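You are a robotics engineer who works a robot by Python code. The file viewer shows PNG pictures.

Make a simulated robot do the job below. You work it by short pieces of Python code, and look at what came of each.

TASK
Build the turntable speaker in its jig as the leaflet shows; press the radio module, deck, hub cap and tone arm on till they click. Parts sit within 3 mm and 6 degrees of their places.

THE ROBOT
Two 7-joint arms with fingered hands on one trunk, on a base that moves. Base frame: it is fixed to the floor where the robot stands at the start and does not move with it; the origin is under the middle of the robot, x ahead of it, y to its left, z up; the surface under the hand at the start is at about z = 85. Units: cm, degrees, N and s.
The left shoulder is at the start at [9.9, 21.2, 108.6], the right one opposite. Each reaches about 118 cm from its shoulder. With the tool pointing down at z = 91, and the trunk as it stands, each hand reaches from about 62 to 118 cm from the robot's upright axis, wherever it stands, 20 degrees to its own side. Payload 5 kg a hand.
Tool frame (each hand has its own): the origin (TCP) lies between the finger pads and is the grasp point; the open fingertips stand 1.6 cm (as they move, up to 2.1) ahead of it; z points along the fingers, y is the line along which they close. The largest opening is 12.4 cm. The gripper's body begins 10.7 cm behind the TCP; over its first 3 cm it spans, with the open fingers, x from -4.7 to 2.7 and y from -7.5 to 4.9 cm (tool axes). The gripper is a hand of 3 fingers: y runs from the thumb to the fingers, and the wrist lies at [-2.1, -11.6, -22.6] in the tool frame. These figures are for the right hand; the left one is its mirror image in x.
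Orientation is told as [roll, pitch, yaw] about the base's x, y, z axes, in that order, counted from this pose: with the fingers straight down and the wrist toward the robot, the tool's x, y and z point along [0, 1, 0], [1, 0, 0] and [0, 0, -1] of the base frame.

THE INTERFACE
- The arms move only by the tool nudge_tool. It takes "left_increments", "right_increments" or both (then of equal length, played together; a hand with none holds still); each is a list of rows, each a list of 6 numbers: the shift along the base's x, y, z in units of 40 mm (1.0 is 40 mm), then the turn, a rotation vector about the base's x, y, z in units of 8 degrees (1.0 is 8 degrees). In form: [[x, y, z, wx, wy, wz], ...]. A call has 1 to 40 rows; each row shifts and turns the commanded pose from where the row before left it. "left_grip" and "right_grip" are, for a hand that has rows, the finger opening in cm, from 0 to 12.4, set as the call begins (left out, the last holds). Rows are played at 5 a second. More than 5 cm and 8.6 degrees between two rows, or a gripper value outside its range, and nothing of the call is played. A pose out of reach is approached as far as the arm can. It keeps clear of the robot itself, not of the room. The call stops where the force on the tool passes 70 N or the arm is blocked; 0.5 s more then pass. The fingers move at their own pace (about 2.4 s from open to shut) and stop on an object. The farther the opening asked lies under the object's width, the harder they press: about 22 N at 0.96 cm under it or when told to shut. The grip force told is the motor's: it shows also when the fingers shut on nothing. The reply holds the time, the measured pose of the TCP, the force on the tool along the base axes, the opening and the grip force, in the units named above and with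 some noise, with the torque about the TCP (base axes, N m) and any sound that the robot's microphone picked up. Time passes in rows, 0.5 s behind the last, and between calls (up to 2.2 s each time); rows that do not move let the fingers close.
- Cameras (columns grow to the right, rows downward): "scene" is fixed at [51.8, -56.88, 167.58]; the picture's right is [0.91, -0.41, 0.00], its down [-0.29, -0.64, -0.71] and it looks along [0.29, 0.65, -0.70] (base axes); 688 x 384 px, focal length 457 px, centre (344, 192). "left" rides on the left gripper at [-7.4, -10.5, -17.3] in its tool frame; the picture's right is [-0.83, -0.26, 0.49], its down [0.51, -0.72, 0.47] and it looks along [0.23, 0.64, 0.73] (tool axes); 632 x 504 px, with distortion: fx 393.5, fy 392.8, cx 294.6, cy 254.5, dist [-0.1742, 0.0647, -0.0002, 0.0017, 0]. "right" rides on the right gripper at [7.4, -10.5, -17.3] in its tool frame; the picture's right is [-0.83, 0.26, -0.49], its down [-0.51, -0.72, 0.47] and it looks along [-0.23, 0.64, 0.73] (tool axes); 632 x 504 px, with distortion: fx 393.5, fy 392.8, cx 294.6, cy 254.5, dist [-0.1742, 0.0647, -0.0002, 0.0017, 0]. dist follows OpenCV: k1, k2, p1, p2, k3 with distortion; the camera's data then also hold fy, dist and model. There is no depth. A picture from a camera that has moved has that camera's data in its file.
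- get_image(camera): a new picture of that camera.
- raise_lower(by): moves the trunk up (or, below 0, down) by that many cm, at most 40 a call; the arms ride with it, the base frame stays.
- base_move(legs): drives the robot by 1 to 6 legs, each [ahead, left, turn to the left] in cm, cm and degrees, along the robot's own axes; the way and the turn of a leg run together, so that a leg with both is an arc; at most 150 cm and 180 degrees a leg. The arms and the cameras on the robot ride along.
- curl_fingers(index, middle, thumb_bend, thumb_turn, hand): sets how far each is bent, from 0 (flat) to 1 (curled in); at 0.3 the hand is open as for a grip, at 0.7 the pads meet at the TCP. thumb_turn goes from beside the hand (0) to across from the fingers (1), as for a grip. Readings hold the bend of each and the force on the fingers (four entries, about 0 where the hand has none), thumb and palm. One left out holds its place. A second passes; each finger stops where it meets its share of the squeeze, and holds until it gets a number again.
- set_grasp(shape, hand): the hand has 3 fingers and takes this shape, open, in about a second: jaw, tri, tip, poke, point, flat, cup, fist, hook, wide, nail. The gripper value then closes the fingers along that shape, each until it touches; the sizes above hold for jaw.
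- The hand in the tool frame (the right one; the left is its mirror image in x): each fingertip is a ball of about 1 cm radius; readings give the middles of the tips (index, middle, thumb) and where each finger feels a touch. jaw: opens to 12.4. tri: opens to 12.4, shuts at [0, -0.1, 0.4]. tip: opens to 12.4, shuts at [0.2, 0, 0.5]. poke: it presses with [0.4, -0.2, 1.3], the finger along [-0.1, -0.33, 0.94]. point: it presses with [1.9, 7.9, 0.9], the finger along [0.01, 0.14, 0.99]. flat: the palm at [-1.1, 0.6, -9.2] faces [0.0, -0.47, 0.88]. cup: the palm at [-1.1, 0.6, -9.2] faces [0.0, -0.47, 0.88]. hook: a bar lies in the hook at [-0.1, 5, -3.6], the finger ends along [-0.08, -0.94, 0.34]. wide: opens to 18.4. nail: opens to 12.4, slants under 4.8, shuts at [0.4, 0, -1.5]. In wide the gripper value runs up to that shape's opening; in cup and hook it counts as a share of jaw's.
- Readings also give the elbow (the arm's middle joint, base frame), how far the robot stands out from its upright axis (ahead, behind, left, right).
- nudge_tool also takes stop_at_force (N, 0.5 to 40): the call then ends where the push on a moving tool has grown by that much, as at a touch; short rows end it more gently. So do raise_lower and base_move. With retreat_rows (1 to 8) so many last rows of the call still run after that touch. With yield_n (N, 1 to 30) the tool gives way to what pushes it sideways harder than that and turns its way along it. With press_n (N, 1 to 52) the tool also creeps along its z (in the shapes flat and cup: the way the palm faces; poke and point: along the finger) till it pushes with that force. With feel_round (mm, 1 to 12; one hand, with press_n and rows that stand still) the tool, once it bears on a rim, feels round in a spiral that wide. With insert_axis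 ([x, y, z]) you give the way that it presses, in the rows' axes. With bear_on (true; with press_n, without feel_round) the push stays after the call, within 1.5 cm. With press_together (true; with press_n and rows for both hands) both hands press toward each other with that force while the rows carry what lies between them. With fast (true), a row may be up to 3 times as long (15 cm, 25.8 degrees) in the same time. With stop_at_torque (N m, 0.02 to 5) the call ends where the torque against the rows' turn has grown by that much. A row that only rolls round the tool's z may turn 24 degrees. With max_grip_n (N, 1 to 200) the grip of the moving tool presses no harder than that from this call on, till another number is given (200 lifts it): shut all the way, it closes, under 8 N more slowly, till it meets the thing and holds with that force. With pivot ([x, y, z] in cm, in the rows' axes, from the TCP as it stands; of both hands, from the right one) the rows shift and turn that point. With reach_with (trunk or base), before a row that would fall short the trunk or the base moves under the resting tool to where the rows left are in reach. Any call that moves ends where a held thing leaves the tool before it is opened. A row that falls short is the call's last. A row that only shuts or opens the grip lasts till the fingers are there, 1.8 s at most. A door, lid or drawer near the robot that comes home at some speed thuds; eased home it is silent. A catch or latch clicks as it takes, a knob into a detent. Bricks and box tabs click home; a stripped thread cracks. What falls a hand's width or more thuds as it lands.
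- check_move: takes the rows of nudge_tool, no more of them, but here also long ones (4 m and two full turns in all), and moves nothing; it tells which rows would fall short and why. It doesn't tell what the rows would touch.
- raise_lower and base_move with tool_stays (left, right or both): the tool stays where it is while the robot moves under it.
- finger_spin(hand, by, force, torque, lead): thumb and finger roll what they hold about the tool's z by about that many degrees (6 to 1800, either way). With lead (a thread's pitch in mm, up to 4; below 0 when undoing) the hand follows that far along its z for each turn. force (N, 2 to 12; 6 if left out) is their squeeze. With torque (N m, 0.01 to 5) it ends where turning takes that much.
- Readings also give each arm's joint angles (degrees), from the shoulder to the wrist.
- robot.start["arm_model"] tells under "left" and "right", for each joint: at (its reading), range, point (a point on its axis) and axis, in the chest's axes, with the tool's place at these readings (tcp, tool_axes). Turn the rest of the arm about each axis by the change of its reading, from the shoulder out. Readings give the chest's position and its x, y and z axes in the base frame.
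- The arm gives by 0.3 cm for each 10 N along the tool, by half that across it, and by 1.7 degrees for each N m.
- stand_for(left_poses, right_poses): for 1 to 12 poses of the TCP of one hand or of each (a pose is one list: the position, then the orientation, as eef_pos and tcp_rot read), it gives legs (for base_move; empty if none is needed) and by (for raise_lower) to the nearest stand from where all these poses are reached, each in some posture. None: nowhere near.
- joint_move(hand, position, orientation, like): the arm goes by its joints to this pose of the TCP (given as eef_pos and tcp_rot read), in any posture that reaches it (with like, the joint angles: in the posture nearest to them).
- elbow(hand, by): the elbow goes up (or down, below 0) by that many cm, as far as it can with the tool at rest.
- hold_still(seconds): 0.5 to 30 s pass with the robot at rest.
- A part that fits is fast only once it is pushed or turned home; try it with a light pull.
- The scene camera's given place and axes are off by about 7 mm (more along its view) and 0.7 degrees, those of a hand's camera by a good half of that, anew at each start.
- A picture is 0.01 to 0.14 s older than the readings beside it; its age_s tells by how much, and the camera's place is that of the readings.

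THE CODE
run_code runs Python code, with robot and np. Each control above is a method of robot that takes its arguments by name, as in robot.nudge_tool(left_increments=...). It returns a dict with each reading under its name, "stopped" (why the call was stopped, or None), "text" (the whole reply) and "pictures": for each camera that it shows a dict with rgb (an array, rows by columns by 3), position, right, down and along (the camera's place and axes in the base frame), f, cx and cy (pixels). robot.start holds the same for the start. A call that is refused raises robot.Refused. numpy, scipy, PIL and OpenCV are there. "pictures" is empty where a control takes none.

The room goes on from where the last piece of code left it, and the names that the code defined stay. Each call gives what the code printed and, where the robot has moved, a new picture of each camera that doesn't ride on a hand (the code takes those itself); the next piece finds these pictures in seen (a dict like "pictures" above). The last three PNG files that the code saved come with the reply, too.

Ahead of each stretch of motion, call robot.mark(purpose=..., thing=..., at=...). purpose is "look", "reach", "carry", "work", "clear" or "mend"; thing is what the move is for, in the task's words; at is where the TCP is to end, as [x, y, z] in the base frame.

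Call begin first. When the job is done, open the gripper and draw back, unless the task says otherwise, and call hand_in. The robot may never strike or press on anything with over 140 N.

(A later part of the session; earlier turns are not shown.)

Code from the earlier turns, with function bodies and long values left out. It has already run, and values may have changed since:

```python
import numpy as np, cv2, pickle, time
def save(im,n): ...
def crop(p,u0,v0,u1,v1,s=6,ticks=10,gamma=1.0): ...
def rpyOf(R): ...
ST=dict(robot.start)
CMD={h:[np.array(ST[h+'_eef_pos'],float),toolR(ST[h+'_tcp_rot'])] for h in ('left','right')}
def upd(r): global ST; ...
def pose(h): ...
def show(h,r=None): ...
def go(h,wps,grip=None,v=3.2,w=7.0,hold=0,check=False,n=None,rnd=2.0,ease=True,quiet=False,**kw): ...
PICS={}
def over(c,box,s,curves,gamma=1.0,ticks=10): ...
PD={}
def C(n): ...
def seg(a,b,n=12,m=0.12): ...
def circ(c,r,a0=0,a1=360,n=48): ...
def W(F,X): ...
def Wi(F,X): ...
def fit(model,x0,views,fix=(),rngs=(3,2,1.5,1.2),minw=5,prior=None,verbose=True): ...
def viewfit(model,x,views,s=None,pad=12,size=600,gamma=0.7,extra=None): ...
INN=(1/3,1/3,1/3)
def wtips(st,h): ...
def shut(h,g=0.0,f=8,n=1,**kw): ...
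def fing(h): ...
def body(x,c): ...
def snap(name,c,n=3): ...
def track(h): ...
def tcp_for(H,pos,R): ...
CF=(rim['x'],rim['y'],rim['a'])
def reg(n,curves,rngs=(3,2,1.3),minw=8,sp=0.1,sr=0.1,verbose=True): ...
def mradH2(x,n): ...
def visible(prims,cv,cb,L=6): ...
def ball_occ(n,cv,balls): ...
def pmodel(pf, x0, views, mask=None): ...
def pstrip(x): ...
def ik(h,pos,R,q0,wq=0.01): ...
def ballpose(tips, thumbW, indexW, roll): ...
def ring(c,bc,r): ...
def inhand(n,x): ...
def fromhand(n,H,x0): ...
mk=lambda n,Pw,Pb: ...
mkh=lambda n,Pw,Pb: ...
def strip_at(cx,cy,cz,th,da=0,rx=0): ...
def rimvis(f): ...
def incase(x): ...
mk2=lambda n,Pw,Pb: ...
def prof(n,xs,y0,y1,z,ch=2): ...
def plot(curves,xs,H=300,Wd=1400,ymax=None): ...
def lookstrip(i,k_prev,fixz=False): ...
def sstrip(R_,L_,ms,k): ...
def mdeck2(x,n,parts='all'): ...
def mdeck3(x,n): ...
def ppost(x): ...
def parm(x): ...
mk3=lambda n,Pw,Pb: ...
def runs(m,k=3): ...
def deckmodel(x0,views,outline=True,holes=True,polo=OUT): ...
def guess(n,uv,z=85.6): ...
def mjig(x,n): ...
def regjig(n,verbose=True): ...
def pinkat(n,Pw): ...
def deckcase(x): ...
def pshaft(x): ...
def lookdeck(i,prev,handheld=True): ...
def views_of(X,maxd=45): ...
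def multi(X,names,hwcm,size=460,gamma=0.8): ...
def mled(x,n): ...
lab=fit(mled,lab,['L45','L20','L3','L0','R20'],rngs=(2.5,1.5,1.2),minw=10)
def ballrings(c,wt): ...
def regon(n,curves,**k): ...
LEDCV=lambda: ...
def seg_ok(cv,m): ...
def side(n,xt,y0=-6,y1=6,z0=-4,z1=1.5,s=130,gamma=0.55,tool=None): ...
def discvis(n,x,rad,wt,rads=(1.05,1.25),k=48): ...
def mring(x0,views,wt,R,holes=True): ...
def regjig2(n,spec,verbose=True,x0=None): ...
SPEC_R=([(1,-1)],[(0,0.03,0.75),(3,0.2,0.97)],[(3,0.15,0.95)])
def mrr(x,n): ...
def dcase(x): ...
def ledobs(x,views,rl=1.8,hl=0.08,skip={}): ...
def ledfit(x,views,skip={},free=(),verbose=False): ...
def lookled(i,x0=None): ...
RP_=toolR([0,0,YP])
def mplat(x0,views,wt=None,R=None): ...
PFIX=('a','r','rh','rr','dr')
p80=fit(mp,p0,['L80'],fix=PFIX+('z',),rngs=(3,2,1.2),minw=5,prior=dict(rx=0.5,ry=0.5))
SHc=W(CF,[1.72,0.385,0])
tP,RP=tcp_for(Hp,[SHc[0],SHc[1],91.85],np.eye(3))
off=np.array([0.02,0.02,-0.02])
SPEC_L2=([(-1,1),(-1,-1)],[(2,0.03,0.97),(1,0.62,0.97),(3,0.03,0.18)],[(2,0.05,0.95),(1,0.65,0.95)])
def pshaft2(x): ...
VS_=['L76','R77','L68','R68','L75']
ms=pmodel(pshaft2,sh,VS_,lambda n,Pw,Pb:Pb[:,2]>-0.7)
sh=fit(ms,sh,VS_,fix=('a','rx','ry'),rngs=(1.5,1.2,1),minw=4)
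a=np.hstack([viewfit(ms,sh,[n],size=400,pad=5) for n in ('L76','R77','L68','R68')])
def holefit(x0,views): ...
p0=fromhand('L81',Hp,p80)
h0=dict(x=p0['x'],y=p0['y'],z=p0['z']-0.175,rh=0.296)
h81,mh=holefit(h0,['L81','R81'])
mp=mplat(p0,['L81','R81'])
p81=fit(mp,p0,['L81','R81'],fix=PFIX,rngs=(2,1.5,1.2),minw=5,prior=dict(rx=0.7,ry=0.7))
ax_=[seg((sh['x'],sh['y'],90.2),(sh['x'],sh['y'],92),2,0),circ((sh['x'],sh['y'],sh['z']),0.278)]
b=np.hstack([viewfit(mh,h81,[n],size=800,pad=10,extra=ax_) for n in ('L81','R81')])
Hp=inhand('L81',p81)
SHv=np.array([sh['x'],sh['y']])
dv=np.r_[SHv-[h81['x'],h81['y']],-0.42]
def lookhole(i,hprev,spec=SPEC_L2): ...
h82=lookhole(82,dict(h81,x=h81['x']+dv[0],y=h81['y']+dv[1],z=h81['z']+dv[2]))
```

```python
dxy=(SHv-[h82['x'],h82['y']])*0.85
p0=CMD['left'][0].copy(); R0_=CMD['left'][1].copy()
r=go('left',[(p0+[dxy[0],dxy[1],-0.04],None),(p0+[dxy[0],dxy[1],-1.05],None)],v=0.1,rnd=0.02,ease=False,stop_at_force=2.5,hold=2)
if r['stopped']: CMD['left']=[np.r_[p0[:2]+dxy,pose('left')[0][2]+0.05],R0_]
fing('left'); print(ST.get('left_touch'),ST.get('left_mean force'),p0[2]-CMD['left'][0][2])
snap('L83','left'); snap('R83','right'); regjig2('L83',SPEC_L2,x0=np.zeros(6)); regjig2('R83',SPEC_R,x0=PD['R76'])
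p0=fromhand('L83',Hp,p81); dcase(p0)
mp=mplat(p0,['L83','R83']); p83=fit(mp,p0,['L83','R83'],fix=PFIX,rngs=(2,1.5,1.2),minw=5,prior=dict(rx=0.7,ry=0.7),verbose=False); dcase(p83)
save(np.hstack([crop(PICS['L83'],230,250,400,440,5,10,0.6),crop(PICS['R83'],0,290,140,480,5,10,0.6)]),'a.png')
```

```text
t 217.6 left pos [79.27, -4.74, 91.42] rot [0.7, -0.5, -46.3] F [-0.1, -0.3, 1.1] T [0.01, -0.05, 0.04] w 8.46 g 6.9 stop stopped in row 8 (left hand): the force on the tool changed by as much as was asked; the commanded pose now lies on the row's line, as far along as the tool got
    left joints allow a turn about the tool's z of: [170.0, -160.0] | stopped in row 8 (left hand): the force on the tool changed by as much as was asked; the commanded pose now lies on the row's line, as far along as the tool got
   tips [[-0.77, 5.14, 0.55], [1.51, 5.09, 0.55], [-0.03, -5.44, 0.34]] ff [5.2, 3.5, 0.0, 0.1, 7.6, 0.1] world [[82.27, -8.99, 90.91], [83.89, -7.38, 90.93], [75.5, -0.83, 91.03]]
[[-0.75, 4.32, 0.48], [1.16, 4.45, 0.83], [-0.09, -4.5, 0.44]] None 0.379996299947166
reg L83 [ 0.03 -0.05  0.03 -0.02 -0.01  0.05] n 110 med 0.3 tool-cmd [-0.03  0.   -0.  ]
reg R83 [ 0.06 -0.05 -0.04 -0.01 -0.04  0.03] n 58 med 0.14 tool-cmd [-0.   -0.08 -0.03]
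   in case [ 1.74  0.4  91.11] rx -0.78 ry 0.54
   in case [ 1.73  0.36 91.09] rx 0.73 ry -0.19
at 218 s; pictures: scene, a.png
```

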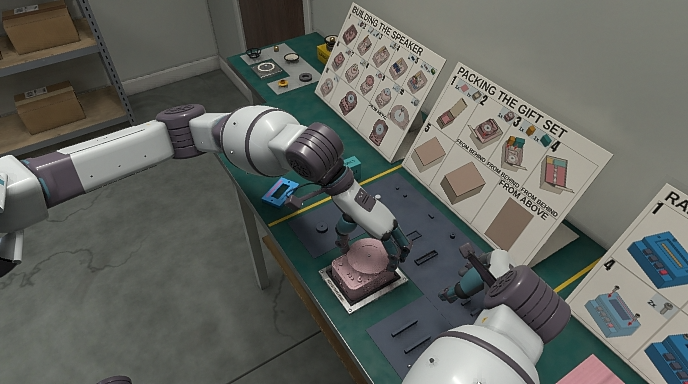

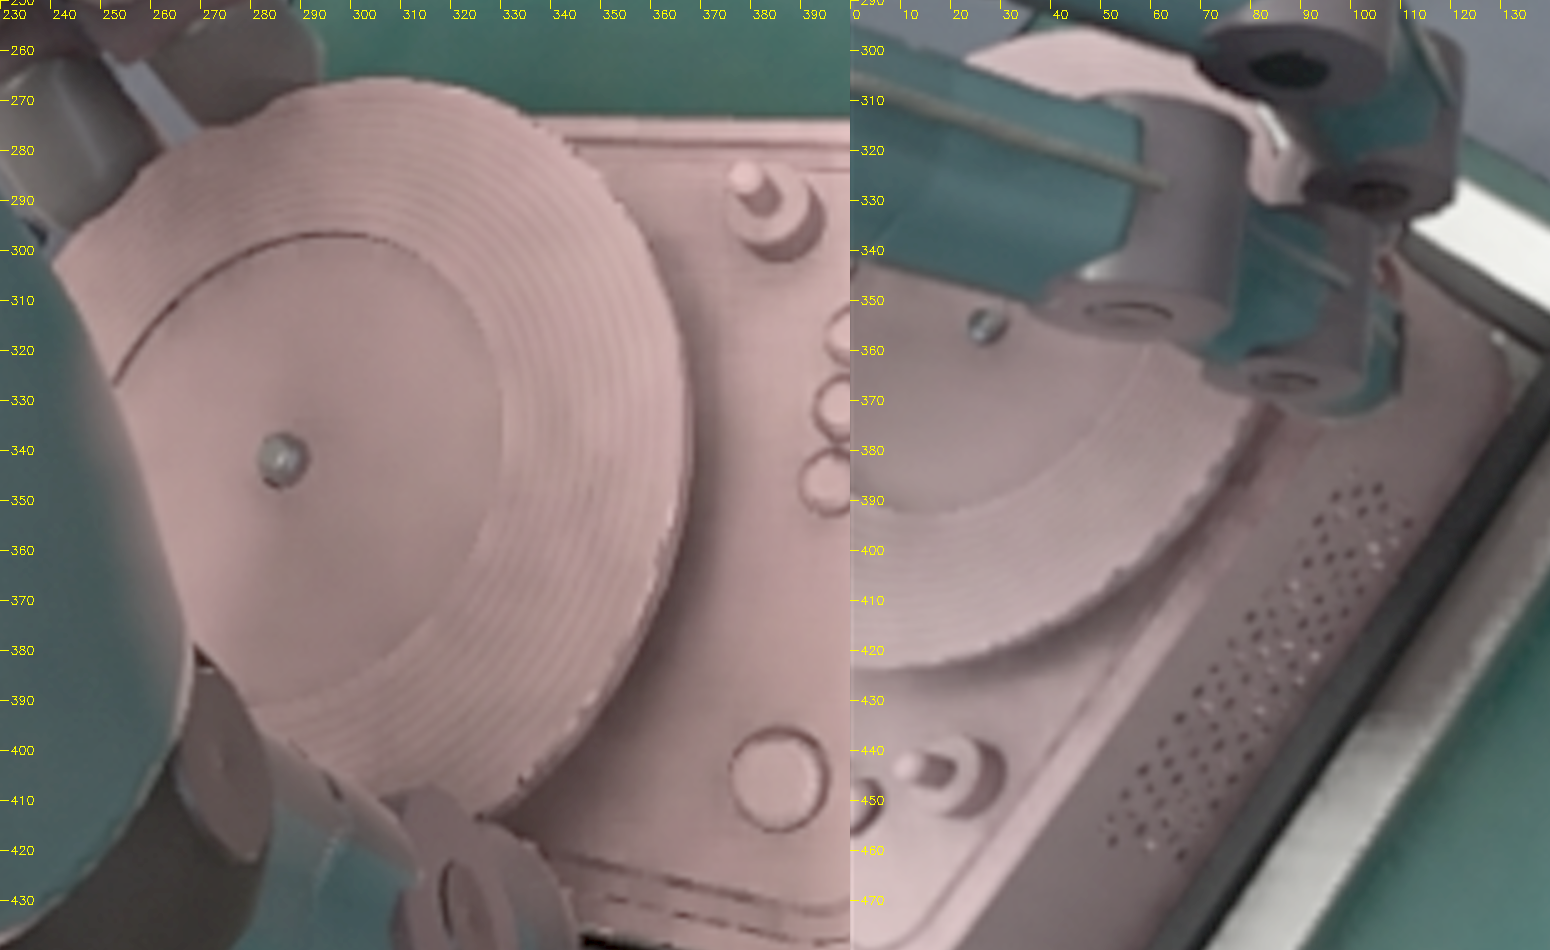

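```python
go('left',[(CMD['left'][0]+[0,0,0.05],None)],n=1,ease=False,grip=9.9,hold=3); fing('left'); print(ST.get('left_touch'))
snap('L84','left'); snap('R84','right'); regjig2('L84',SPEC_L2,x0=np.zeros(6)); regjig2('R84',SPEC_R,x0=PD['R76'])
p0=dict(p83,z=90.55,rx=0,ry=0,x=sh['x'],y=sh['y'])
mp=mplat(p0,['L84','R84']); p84=fit(mp,p0,['L84','R84'],fix=PFIX,rngs=(3,2,1.5,1.2),minw=5,prior=dict(rx=1,ry=1),verbose=False); dcase(p84)
save(np.hstack([over(C('L84'),np.array([230,250,400,440]),5,[(k[0],(255,0,0)) for k in mp(p84,'L84')],0.6),over(C('R84'),np.array([0,290,140,480]),5,[(k[0],(255,0,0)) for k in mp(p84,'R84')],0.6)]),'a.png')
```

```text
t 219.3 left pos [79.27, -4.74, 91.42] rot [0.7, -0.4, -46.3] F [-0.7, -0.6, 0.5] T [0.0, 0.04, -0.01] w 9.77 g 0.1 stop None
    left joints allow a turn about the tool's z of: [170.0, -160.0]
   tips [[-0.81, 5.87, 0.57], [1.5, 5.89, 0.47], [0.01, -5.94, 0.27]] ff [0.0, 0.0, 0.1, 0.1, 0.0, 0.1] world [[82.75, -9.54, 90.88], [84.43, -7.96, 91.01], [75.18, -0.44, 91.11]]
None
reg L84 [ 0.03 -0.05  0.01 -0.02 -0.01  0.06] n 109 med 0.3 tool-cmd [-0.04  0.01 -0.04]
reg R84 [ 0.06 -0.05 -0.04 -0.01 -0.04  0.03] n 56 med 0.14 tool-cmd [ 0.   -0.08 -0.03]
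   in case [ 1.71  0.34 90.56] rx 0.46 ry -0.5
at 219 s; pictures: scene, a.png
```

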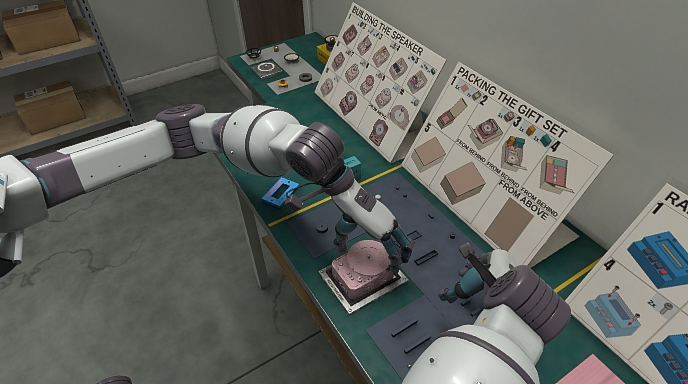

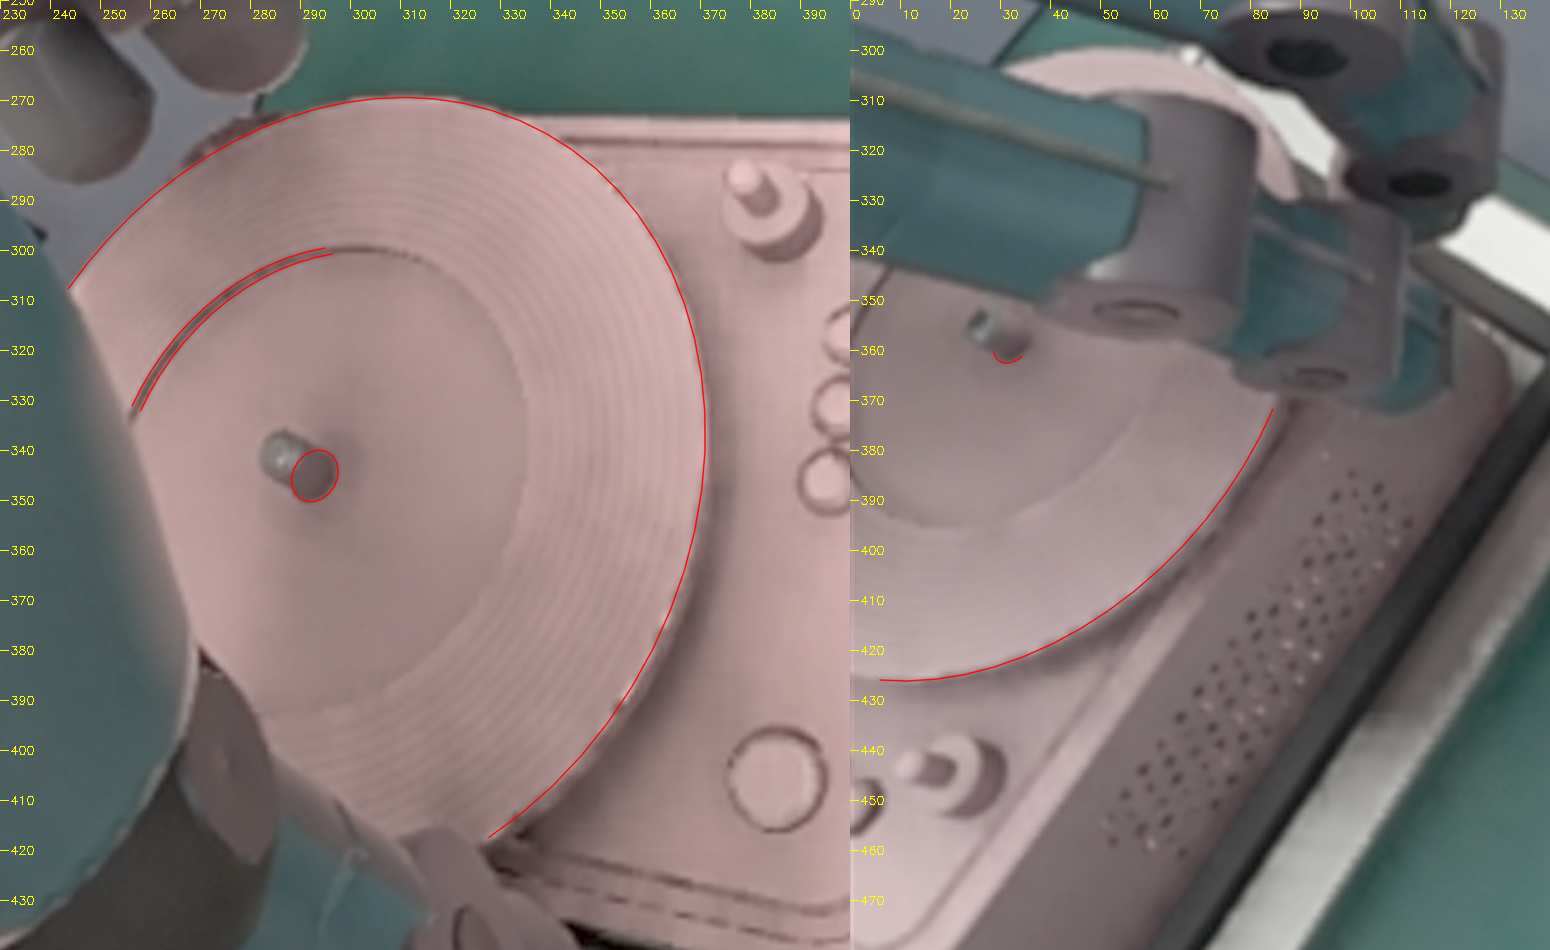

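```python
LBc=np.array([lab['x'],lab['y'],lab['z']])
tpL=LBc-RP_@[-0.3,0.05,-0.6]; print(tpL)
robot.mark(purpose='reach',thing='label',at=tpL.tolist())
t,Rt=CMD['left']
go('left',[(t+[0,0,3.2],Rt),(tpL+[-0.6,-1.8,8.0],RP_),(tpL+[0,0,3.4],RP_)],v=2.6,rnd=2)
r=upd(robot.set_grasp(shape='nail',hand='left')); show('left'); fing('left')
snap('L85','left'); snap('R85','right'); PD['R85']=PD['R84'].copy()
reg('L85',mled(lab,None),minw=10); t_,R_=C('L85')['tool']; print('label in tool',R_.T@(LBc-t_))
save(over(C('L85'),np.array([200,230,440,470]),4,[(k[0],(255,0,0)) for k in mled(lab,'L85')],0.8),'a.png')
save(crop(PICS['R85'],0,170,200,480,4,10,0.7),'b.png')
```

```text
[86.69 15.6  85.66]
t 222.3 left pos [86.64, 15.72, 88.87] rot [-0.2, -0.2, -46.5] F [-0.3, -0.4, 0.3] T [0.03, 0.0, 0.04] w 9.77 g 0.0 stop None
    left joints allow a turn about the tool's z of: [150.0, -190.0]
t 223.2 left pos [86.62, 15.69, 88.86] rot [-0.1, -0.3, -46.5] F [-0.8, 0.4, 0.0] T [-0.02, -0.02, -0.02] w 11.6 g 0.0 stop None
   tips [[0.01, 7.12, 0.22], [1.27, -0.39, -5.03], [-0.02, -7.21, 0.19]] ff [0.1, 0.0, 0.0, 0.1, 0.0, 0.0] world [[91.53, 10.53, 88.68], [87.26, 16.87, 93.89], [81.64, 20.91, 88.63]]
reg L85 [-0.09  0.05 -0.1   0.01  0.02 -0.  ] n 72 med 0.12 tool-cmd [-0.12  0.09 -0.17]
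label in tool [-0.28  0.19  2.63]
at 224 s; pictures: scene, a.png, b.png
```

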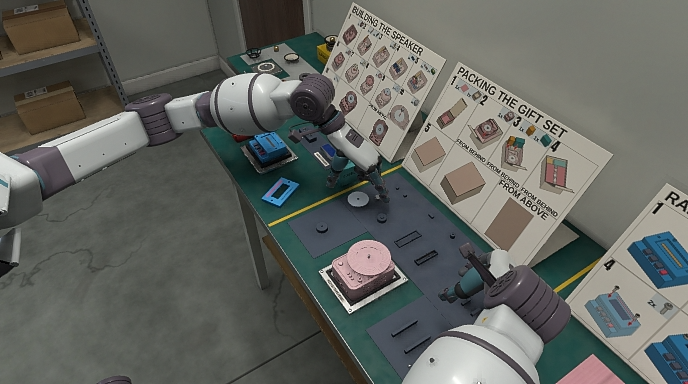

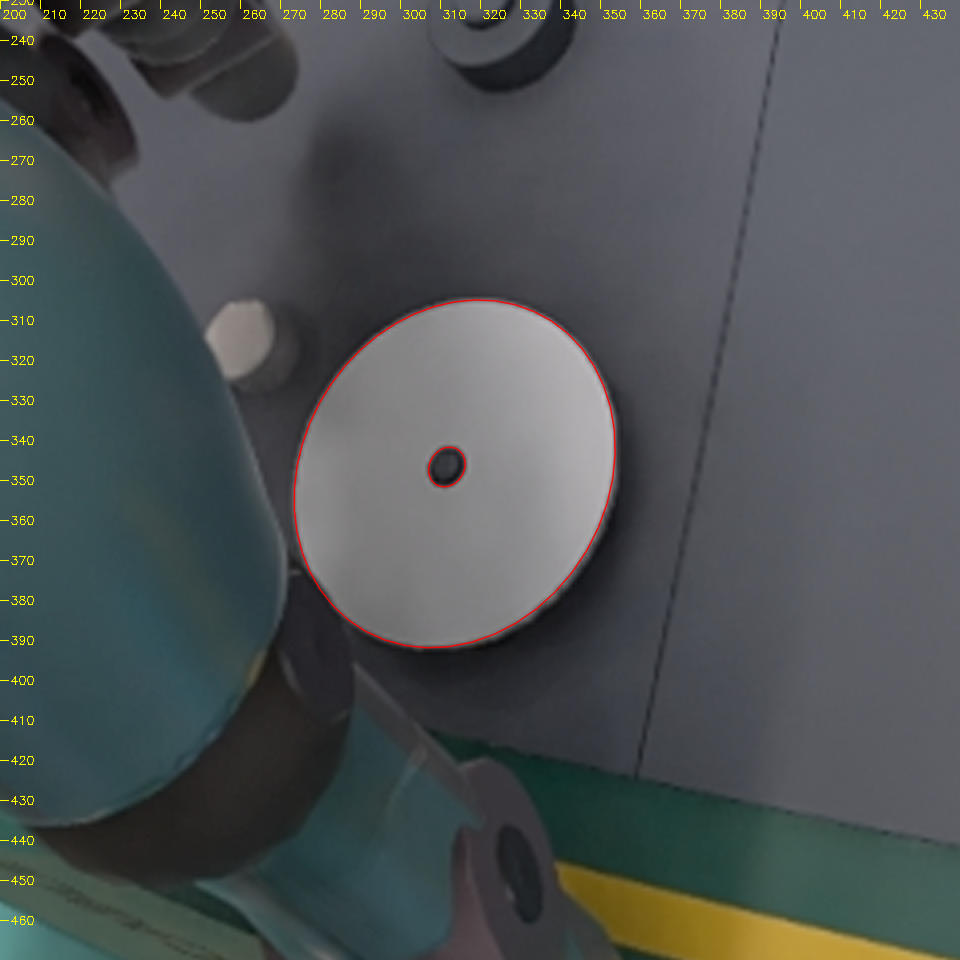

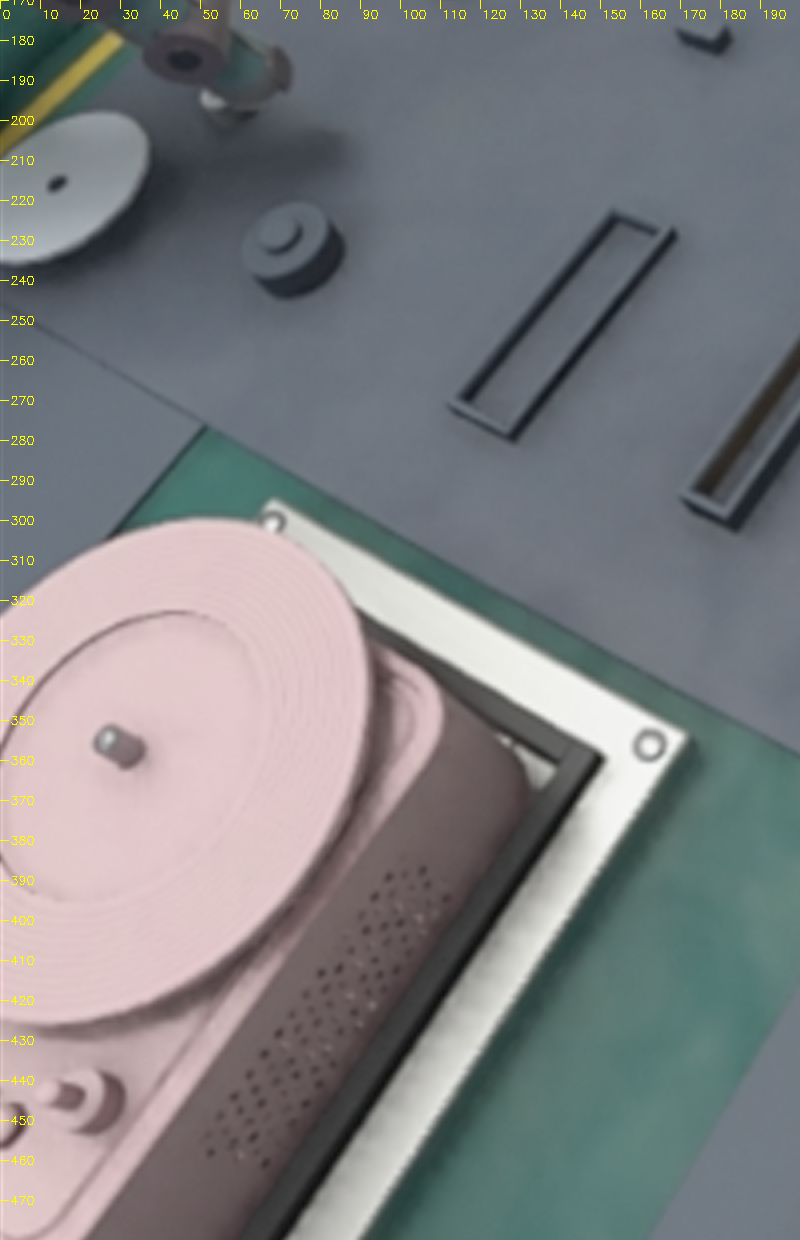

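```python
dv=R_@(R_.T@(LBc-t_)-[-0.3,0.02,-0.58]); print(dv)
p0=CMD['left'][0].copy()
go('left',[(p0+[dv[0],dv[1],-1.2],None)],n=7,grip=5.2,quiet=True)
go('left',[(p0+dv,None)],v=0.5,stop_at_force=3,hold=2); fing('left')
snap('L86','left'); snap('R86','right'); PD['R86']=PD['R84'].copy()
wt=wtips(ST,'left'); l0=dict(lab,a=0,rx=0,ry=0)
mr=mring(l0,['L86'],wt,pose('left')[1]); reg('L86',mr(l0,'L86'),minw=8)
t_,R_=C('L86')['tool']; print('label in tool',R_.T@(LBc-t_))
save(np.hstack([crop(PICS['L86'],220,240,370,430,5,10,0.7),crop(PICS['R86'],0,170,75,265,10,10,0.6)]),'a.png')
```

```text
[ 0.14 -0.12 -3.21]
t 231.2 left pos [86.87, 15.61, 85.63] rot [-0.2, -0.2, -46.5] F [0.1, -0.6, -0.6] T [-0.01, -0.03, -0.05] w 5.15 g 0.2 stop None
    left joints allow a turn about the tool's z of: [150.0, -180.0]
   tips [[-0.27, 3.64, -1.12], [1.3, -0.45, -5.75], [-0.34, -3.66, -1.3]] ff [0.0, 0.1, 0.0, 0.0, 0.1, 0.0] world [[89.18, 12.79, 86.76], [87.5, 16.86, 91.37], [84.1, 18.04, 86.92]]
reg L86 [-0.03  0.05 -0.07  0.    0.   -0.  ] n 57 med 0.13 tool-cmd [-0.02  0.1  -0.14]
label in tool [-0.38 -0.04 -0.55]
at 231 s; pictures: scene, a.png
```

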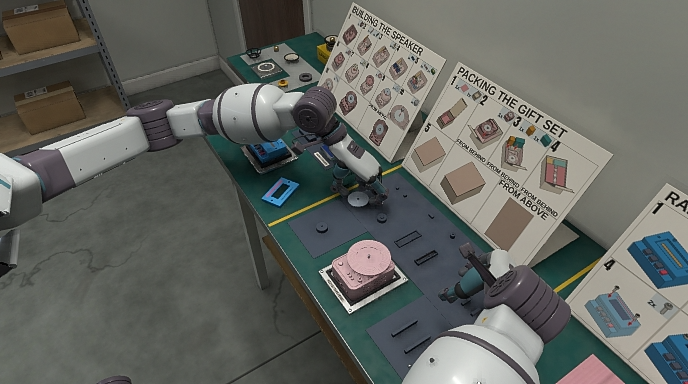

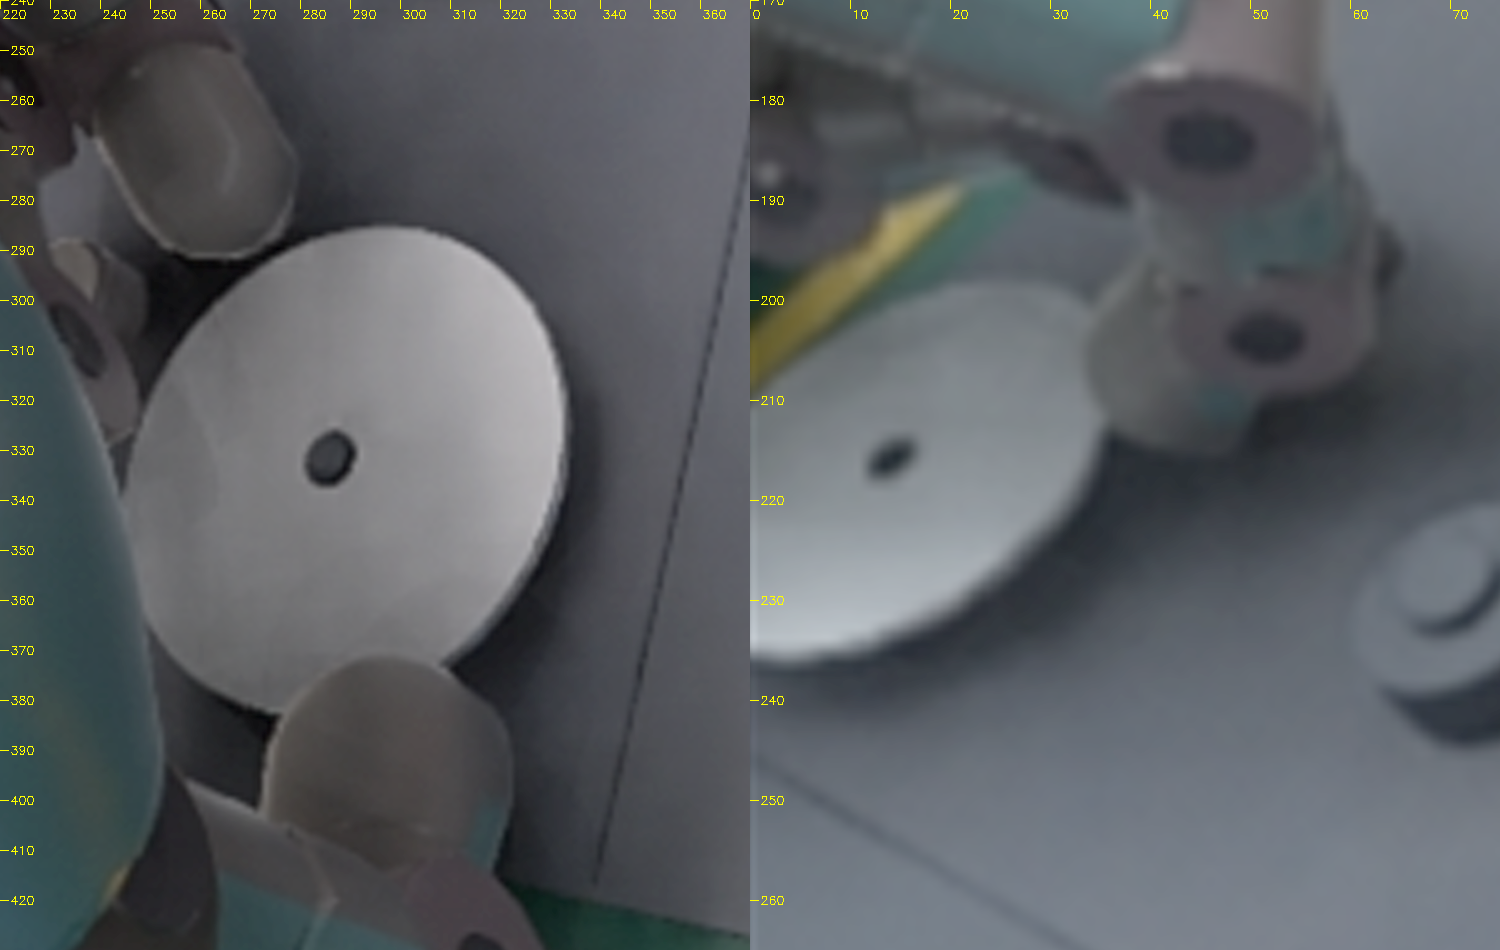

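```python
dv=R_@(R_.T@(LBc-t_)-[-0.32,0.0,-0.62]); print(dv)
go('left',[(CMD['left'][0]+dv,None)],n=1,ease=False,quiet=True)
shut('left',3.0,4); print(ST.get('left_touch'))
snap('L87','left'); snap('R87','right'); PD['R87']=PD['R84'].copy(); PD['L87']=PD['L86'].copy()
mr=mring(l0,['L87'],wtips(ST,'left'),pose('left')[1]); b87=fit(mr,l0,['L87'],fix=('a','r','rh','z'),rngs=(3,2,1.3),minw=8,prior=dict(rx=1,ry=1)); Hb=inhand('L87',b87); print(Hb[0])
robot.mark(purpose='carry',thing='label',at=[79.8,-4.5,90.3])
go('left',[(CMD['left'][0]+[0,0,1.6],None)],v=0.6,hold=2); fing('left'); print(ST.get('left_touch'))
snap('L88','left'); snap('R88','right'); PD['R88']=PD['R84'].copy(); PD['L88']=PD['L86'].copy()
b0=fromhand('L88',Hb,b87)
mr=mring(b0,['L88'],wtips(ST,'left'),pose('left')[1]); b88=fit(mr,b0,['L88'],fix=('a','r','rh','z'),rngs=(3,2,1.3),minw=8); print(inhand('L88',b88)[0])
save(np.hstack([over(C('L88'),np.array([220,240,370,430]),5,[(k[0],(255,0,0)) for k in mr(b88,'L88')],0.7),over(C('R88'),np.array([0,170,75,265]),10,[(body(b88,circ((0,0,0),lab['r'])),(255,0,0))],0.6)]),'a.png')
```

```text
[-0.07 -0.01 -0.07]
t 232.9 left pos [86.72, 15.67, 85.6] rot [-0.2, -0.2, -46.5] F [0.0, 0.0, 1.3] T [0.02, 0.01, 0.01] w 4.1 g 4.2 stop None
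    left joints allow a turn about the tool's z of: [150.0, -180.0]
   tips [[-0.4, 3.14, -1.38], [1.26, -0.39, -6.2], [-0.25, -3.24, -1.56]] ff [9.2, 0.0, 0.1, 0.0, 12.2, 0.1] world [[88.59, 13.12, 86.99], [87.37, 16.85, 91.79], [84.31, 17.86, 87.15]]
[[-0.21, 2.47, -0.66], None, [-0.59, -2.64, -0.64]]
{'x': 86.489, 'y': 15.451, 'z': 86.26, 'r': 2.609, 'rh': 0.298, 'a': 0.0, 'rx': -0.444, 'ry': 0.011} med 0.08 55
[-0.27 -0.05 -0.62]
t 234.5 left pos [86.76, 15.59, 87.29] rot [-0.2, -0.3, -46.5] F [0.4, -0.1, -0.4] T [-0.03, 0.0, -0.01] w 4.05 g 3.9 stop None
    left joints allow a turn about the tool's z of: [150.0, -180.0]
   tips [[-0.4, 3.14, -1.38], [1.25, -0.39, -6.57], [-0.25, -3.24, -1.56]] ff [8.9, 0.1, 0.0, 0.0, 9.7, 0.0] world [[88.63, 13.05, 88.69], [87.39, 16.77, 93.85], [84.35, 17.78, 88.83]]
[[-0.15, 2.49, -0.64], None, [-0.57, -2.63, -0.73]]
{'x': 86.494, 'y': 15.405, 'z': 87.882, 'r': 2.609, 'rh': 0.298, 'a': -0.001, 'rx': -1.134, 'ry': -0.375} med 0.2 52
[-0.3  -0.04 -0.62]
at 235 s; pictures: scene, a.png
```

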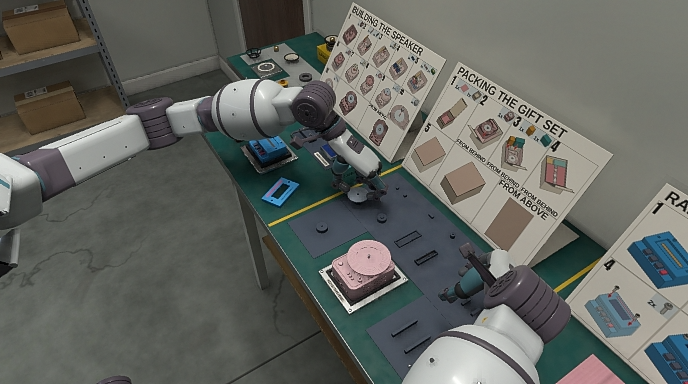

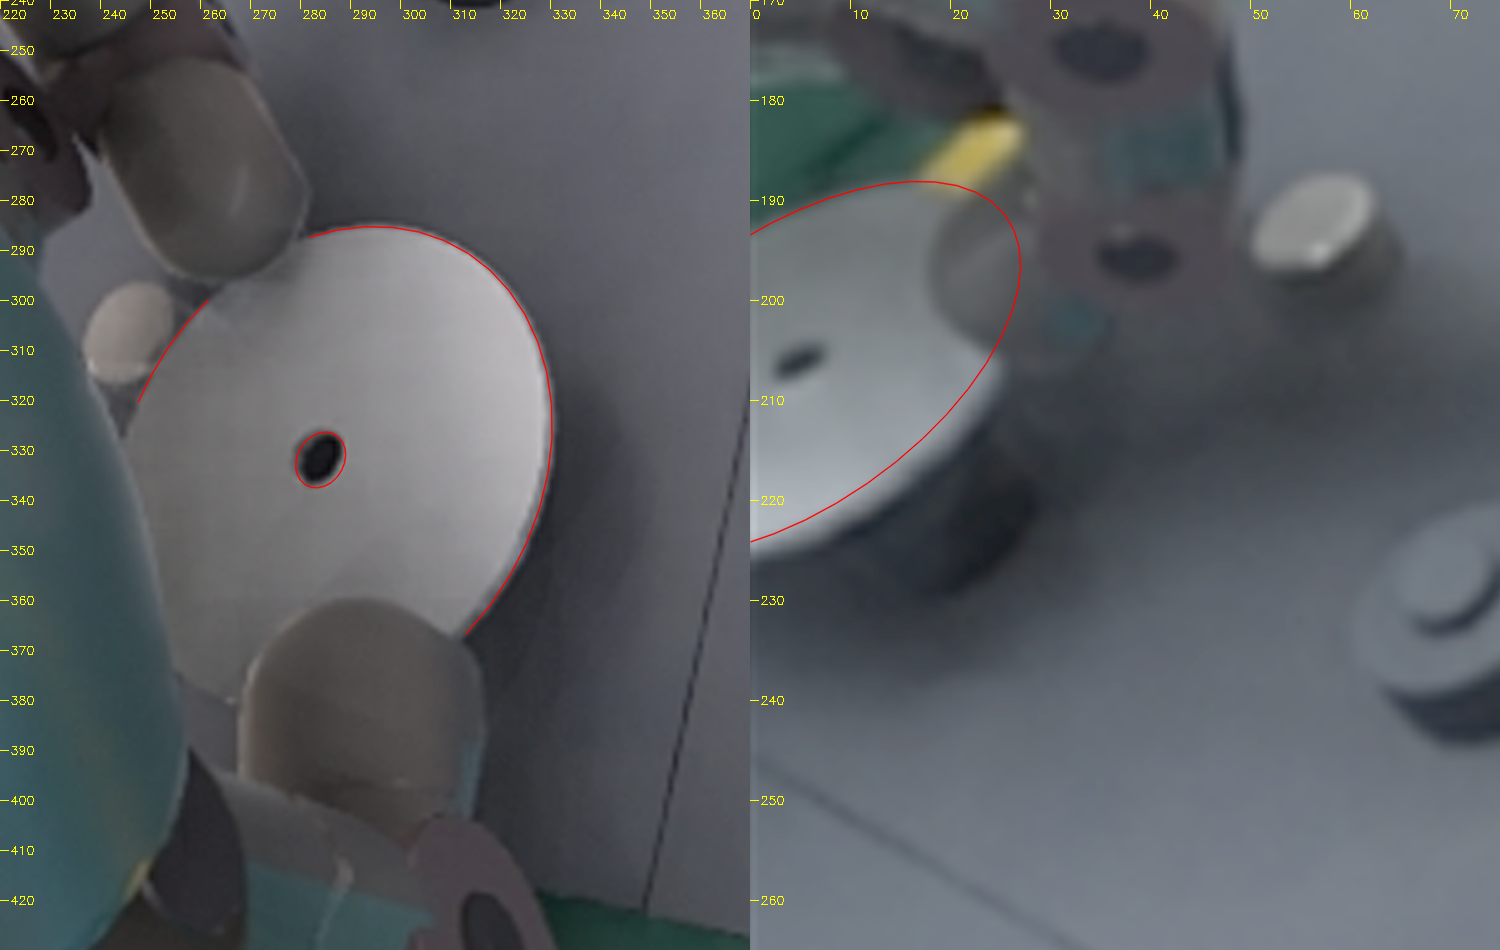

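```python
import inspect
snap('L89','left'); snap('R89','right'); snap('S89','scene')
save(PICS['L89']['rgb'],'a.png'); save(PICS['R89']['rgb'],'b.png'); save(crop(PICS['S89'],250,40,520,230,4),'c.png')
show('left'); fing('left')
```

```text
t 234.5 left pos [86.76, 15.59, 87.29] rot [-0.2, -0.3, -46.5] F [0.4, -0.1, -0.4] T [-0.03, 0.0, -0.01] w 4.05 g 3.9 stop None
    left joints allow a turn about the tool's z of: [150.0, -180.0]
   tips [[-0.4, 3.14, -1.38], [1.25, -0.39, -6.57], [-0.25, -3.24, -1.56]] ff [8.9, 0.1, 0.0, 0.0, 9.7, 0.0] world [[88.63, 13.05, 88.69], [87.39, 16.77, 93.85], [84.35, 17.78, 88.83]]
at 235 s; pictures: a.png, b.png, c.png
```

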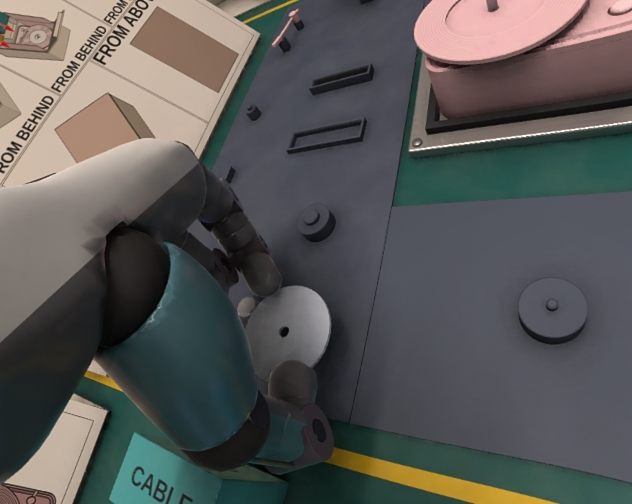

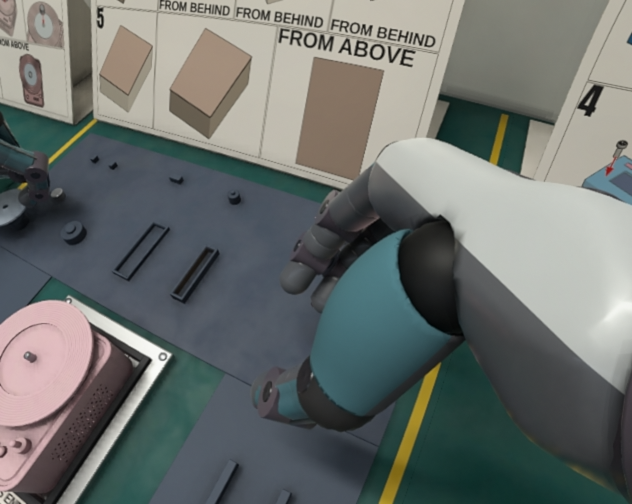

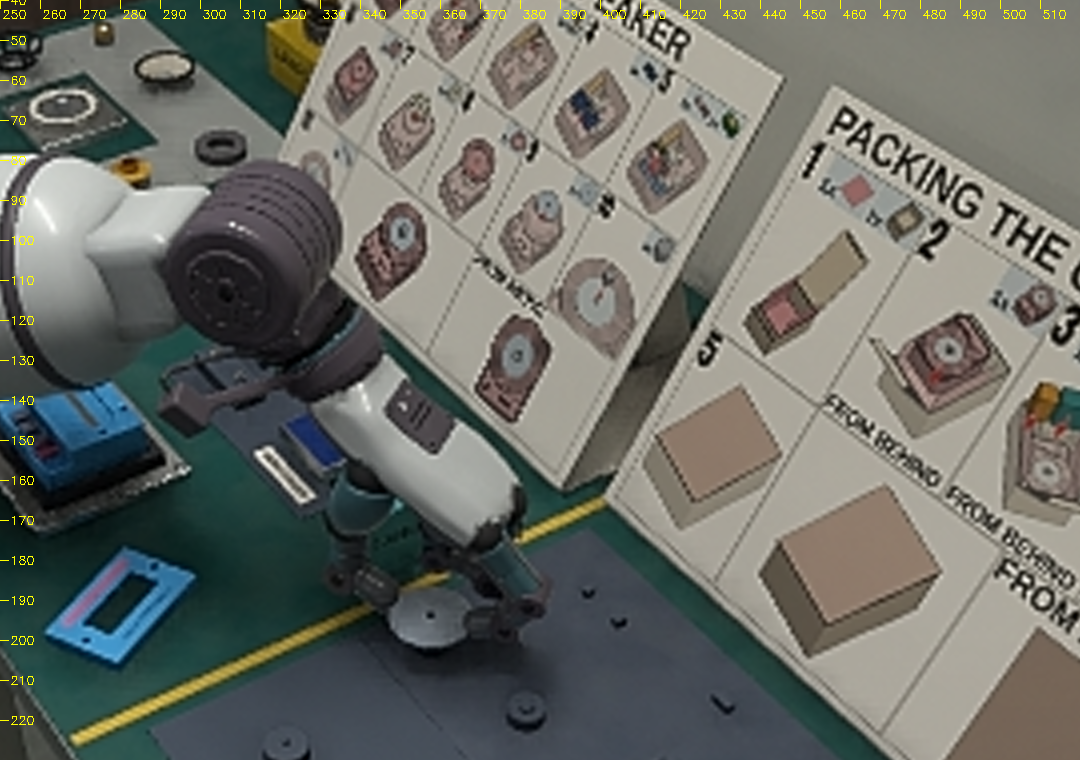

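```python
Rt=CMD['left'][1]
tgt=np.array([sh['x'],sh['y'],91.95])-Rt@Hb[0]-np.array([-0.04,0,0])
print(tgt, CMD['left'][0])
robot.mark(purpose='carry',thing='label',at=[float(v) for v in tgt+[0,0,-1.0]])
p0=CMD['left'][0]
go('left',[(p0+[-0.3,-0.8,3.0],None),((84.5,9.0,93.0),None),(tgt+[0.4,1.2,1.7],None),(tgt,None)],v=2.6,rnd=1.2,hold=1)
fing('left')
snap('L90','left'); snap('R90','right')
save(PICS['L90']['rgb'],'a.png'); save(PICS['R90']['rgb'],'b.png')
```

```text
[79.88 -4.58 91.33] [86.76 15.47 87.38]
t 237.5 left pos [79.84, -4.55, 91.02] rot [-0.1, -0.2, -46.5] F [-0.1, 0.3, 0.6] T [0.02, 0.0, -0.01] w 4.11 g 4.3 stop None
    left joints allow a turn about the tool's z of: [170.0, -180.0]
   tips [[-0.4, 3.14, -1.38], [1.25, -0.39, -6.57], [-0.25, -3.24, -1.56]] ff [9.1, 0.1, 0.0, 0.0, 9.8, 0.1] world [[81.71, -7.1, 92.41], [80.47, -3.38, 97.59], [77.43, -2.37, 92.57]]
at 237 s; pictures: scene, a.png, b.png
```

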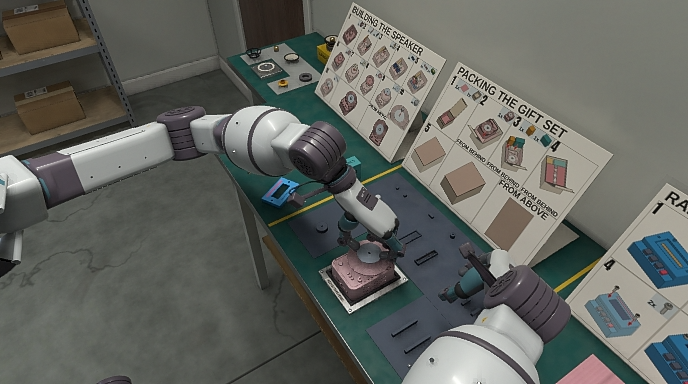

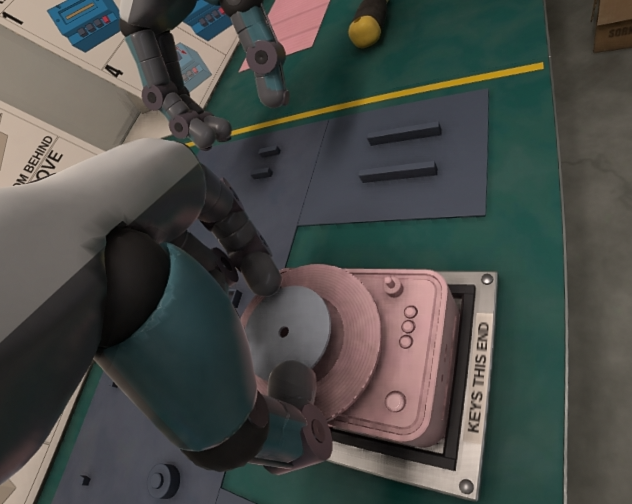

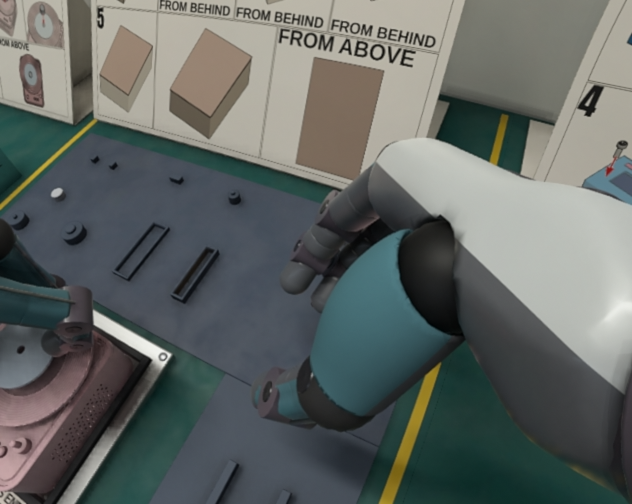

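```python
h0=dict(x=sh['x'],y=sh['y'],z=91.9,rh=0.298)
h91=lookhole(91,h0)
print(h91)
```

```text
reg L91 [ 0.02  0.03  0.03 -0.03 -0.01  0.08] n 107 med 0.27 tool-cmd [ 0.03  0.04 -0.09]
reg R91 [ 0.06 -0.04 -0.03 -0.01 -0.04  0.04] n 63 med 0.14 tool-cmd [-0.   -0.07 -0.02]
{'x': 79.705, 'y': -4.726, 'z': 91.851, 'rh': 0.278} med 0.07 52
hole [ 1.83  0.36 91.85] shaft [ 1.74  0.38 91.02]
{'x': np.float64(79.705396630798), 'y': np.float64(-4.725824873337993), 'z': np.float64(91.8506119113339), 'rh': np.float64(0.27779262117647735)}
at 237 s; pictures: a.png
```

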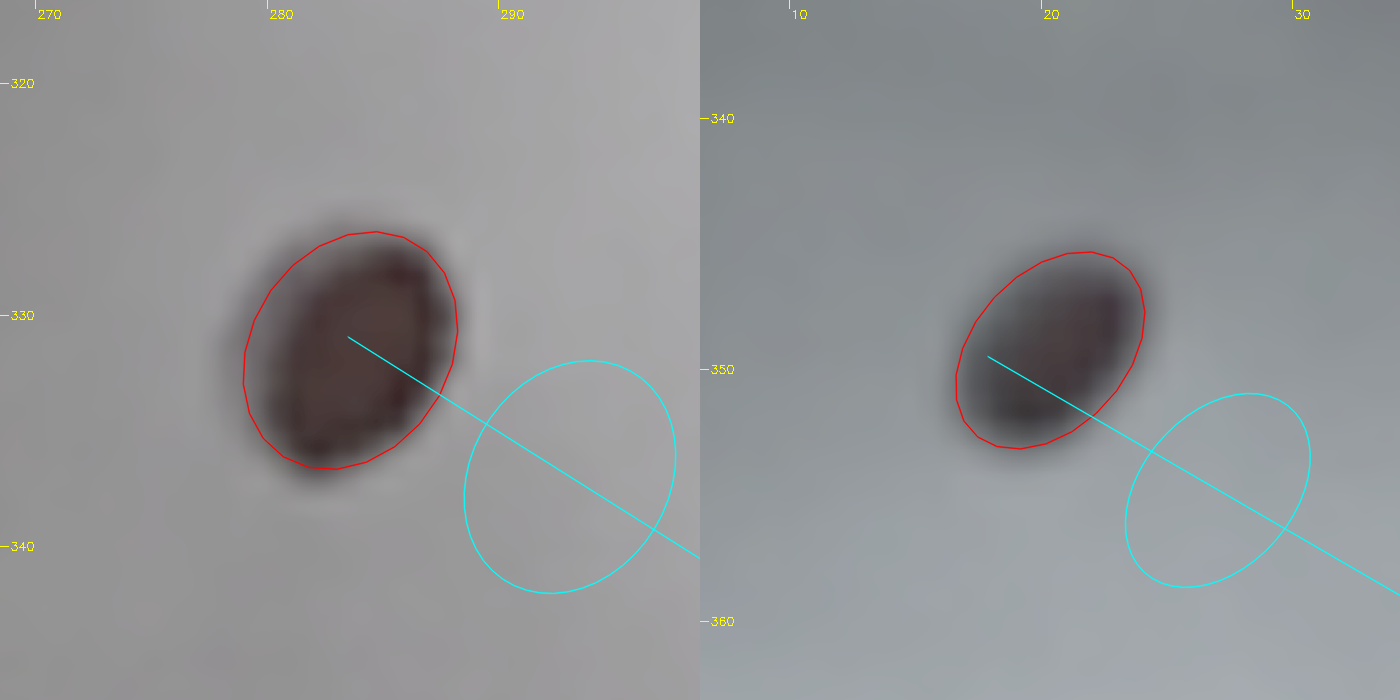

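```python
x0=dict(b88); x0.update(x=h91['x'],y=h91['y'],z=h91['z'],rx=0,ry=0)
wt=wtips(ST,'left'); Rt=CMD['left'][1]
m=mring(x0,['L91','R91'],wt,Rt,holes=False)
b91=fit(m,x0,['L91','R91'],fix=('a','rh','r'),minw=4)
save(viewfit(m,b91,['L91','R91'],size=700,gamma=0.6),'a.png')
print(inhand('L91',b91))
```

```text
{'x': 79.822, 'y': -4.765, 'z': 91.565, 'r': 2.609, 'rh': 0.298, 'a': -0.001, 'rx': -3.697, 'ry': -0.134} med 0.12 34
(array([-0.22,  0.11, -0.32]), array([[ 0.72,  0.69,  0.04],
       [ 0.69, -0.72, -0.04],
       [-0.  ,  0.06, -1.  ]]))
at 237 s; pictures: a.png
```

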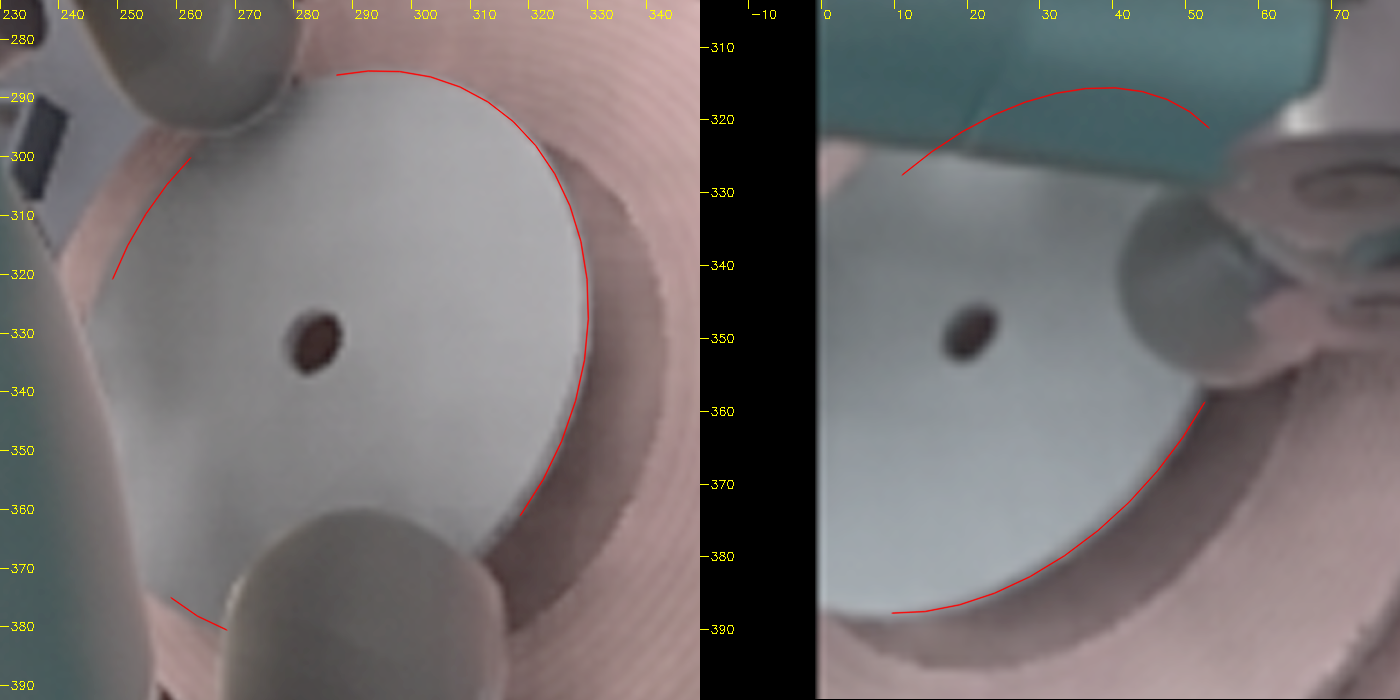

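```python
go('left',[(CMD['left'][0]+[-0.08,-0.01,-0.52],None)],v=0.3,hold=1)
h0=dict(x=sh['x'],y=sh['y'],z=91.33,rh=0.28)
h92=lookhole(92,h0)
```

```text
t 238.6 left pos [79.78, -4.39, 90.64] rot [-0.2, -0.2, -46.5] F [0.4, 0.0, -0.1] T [0.01, 0.0, 0.0] w 4.11 g 4.0 stop None
    left joints allow a turn about the tool's z of: [170.0, -180.0]
reg L92 [ 0.01 -0.01 -0.04 -0.01 -0.01  0.05] n 107 med 0.28 tool-cmd [ 0.01  0.06 -0.1 ]
reg R92 [ 0.06 -0.06 -0.04 -0.01 -0.03  0.03] n 63 med 0.16 tool-cmd [-0.   -0.09 -0.03]
{'x': 79.614, 'y': -4.711, 'z': 91.346, 'rh': 0.294} med 0.15 52
hole [ 1.74  0.39 91.35] shaft [ 1.74  0.38 91.02]
at 239 s; pictures: scene, a.png
```

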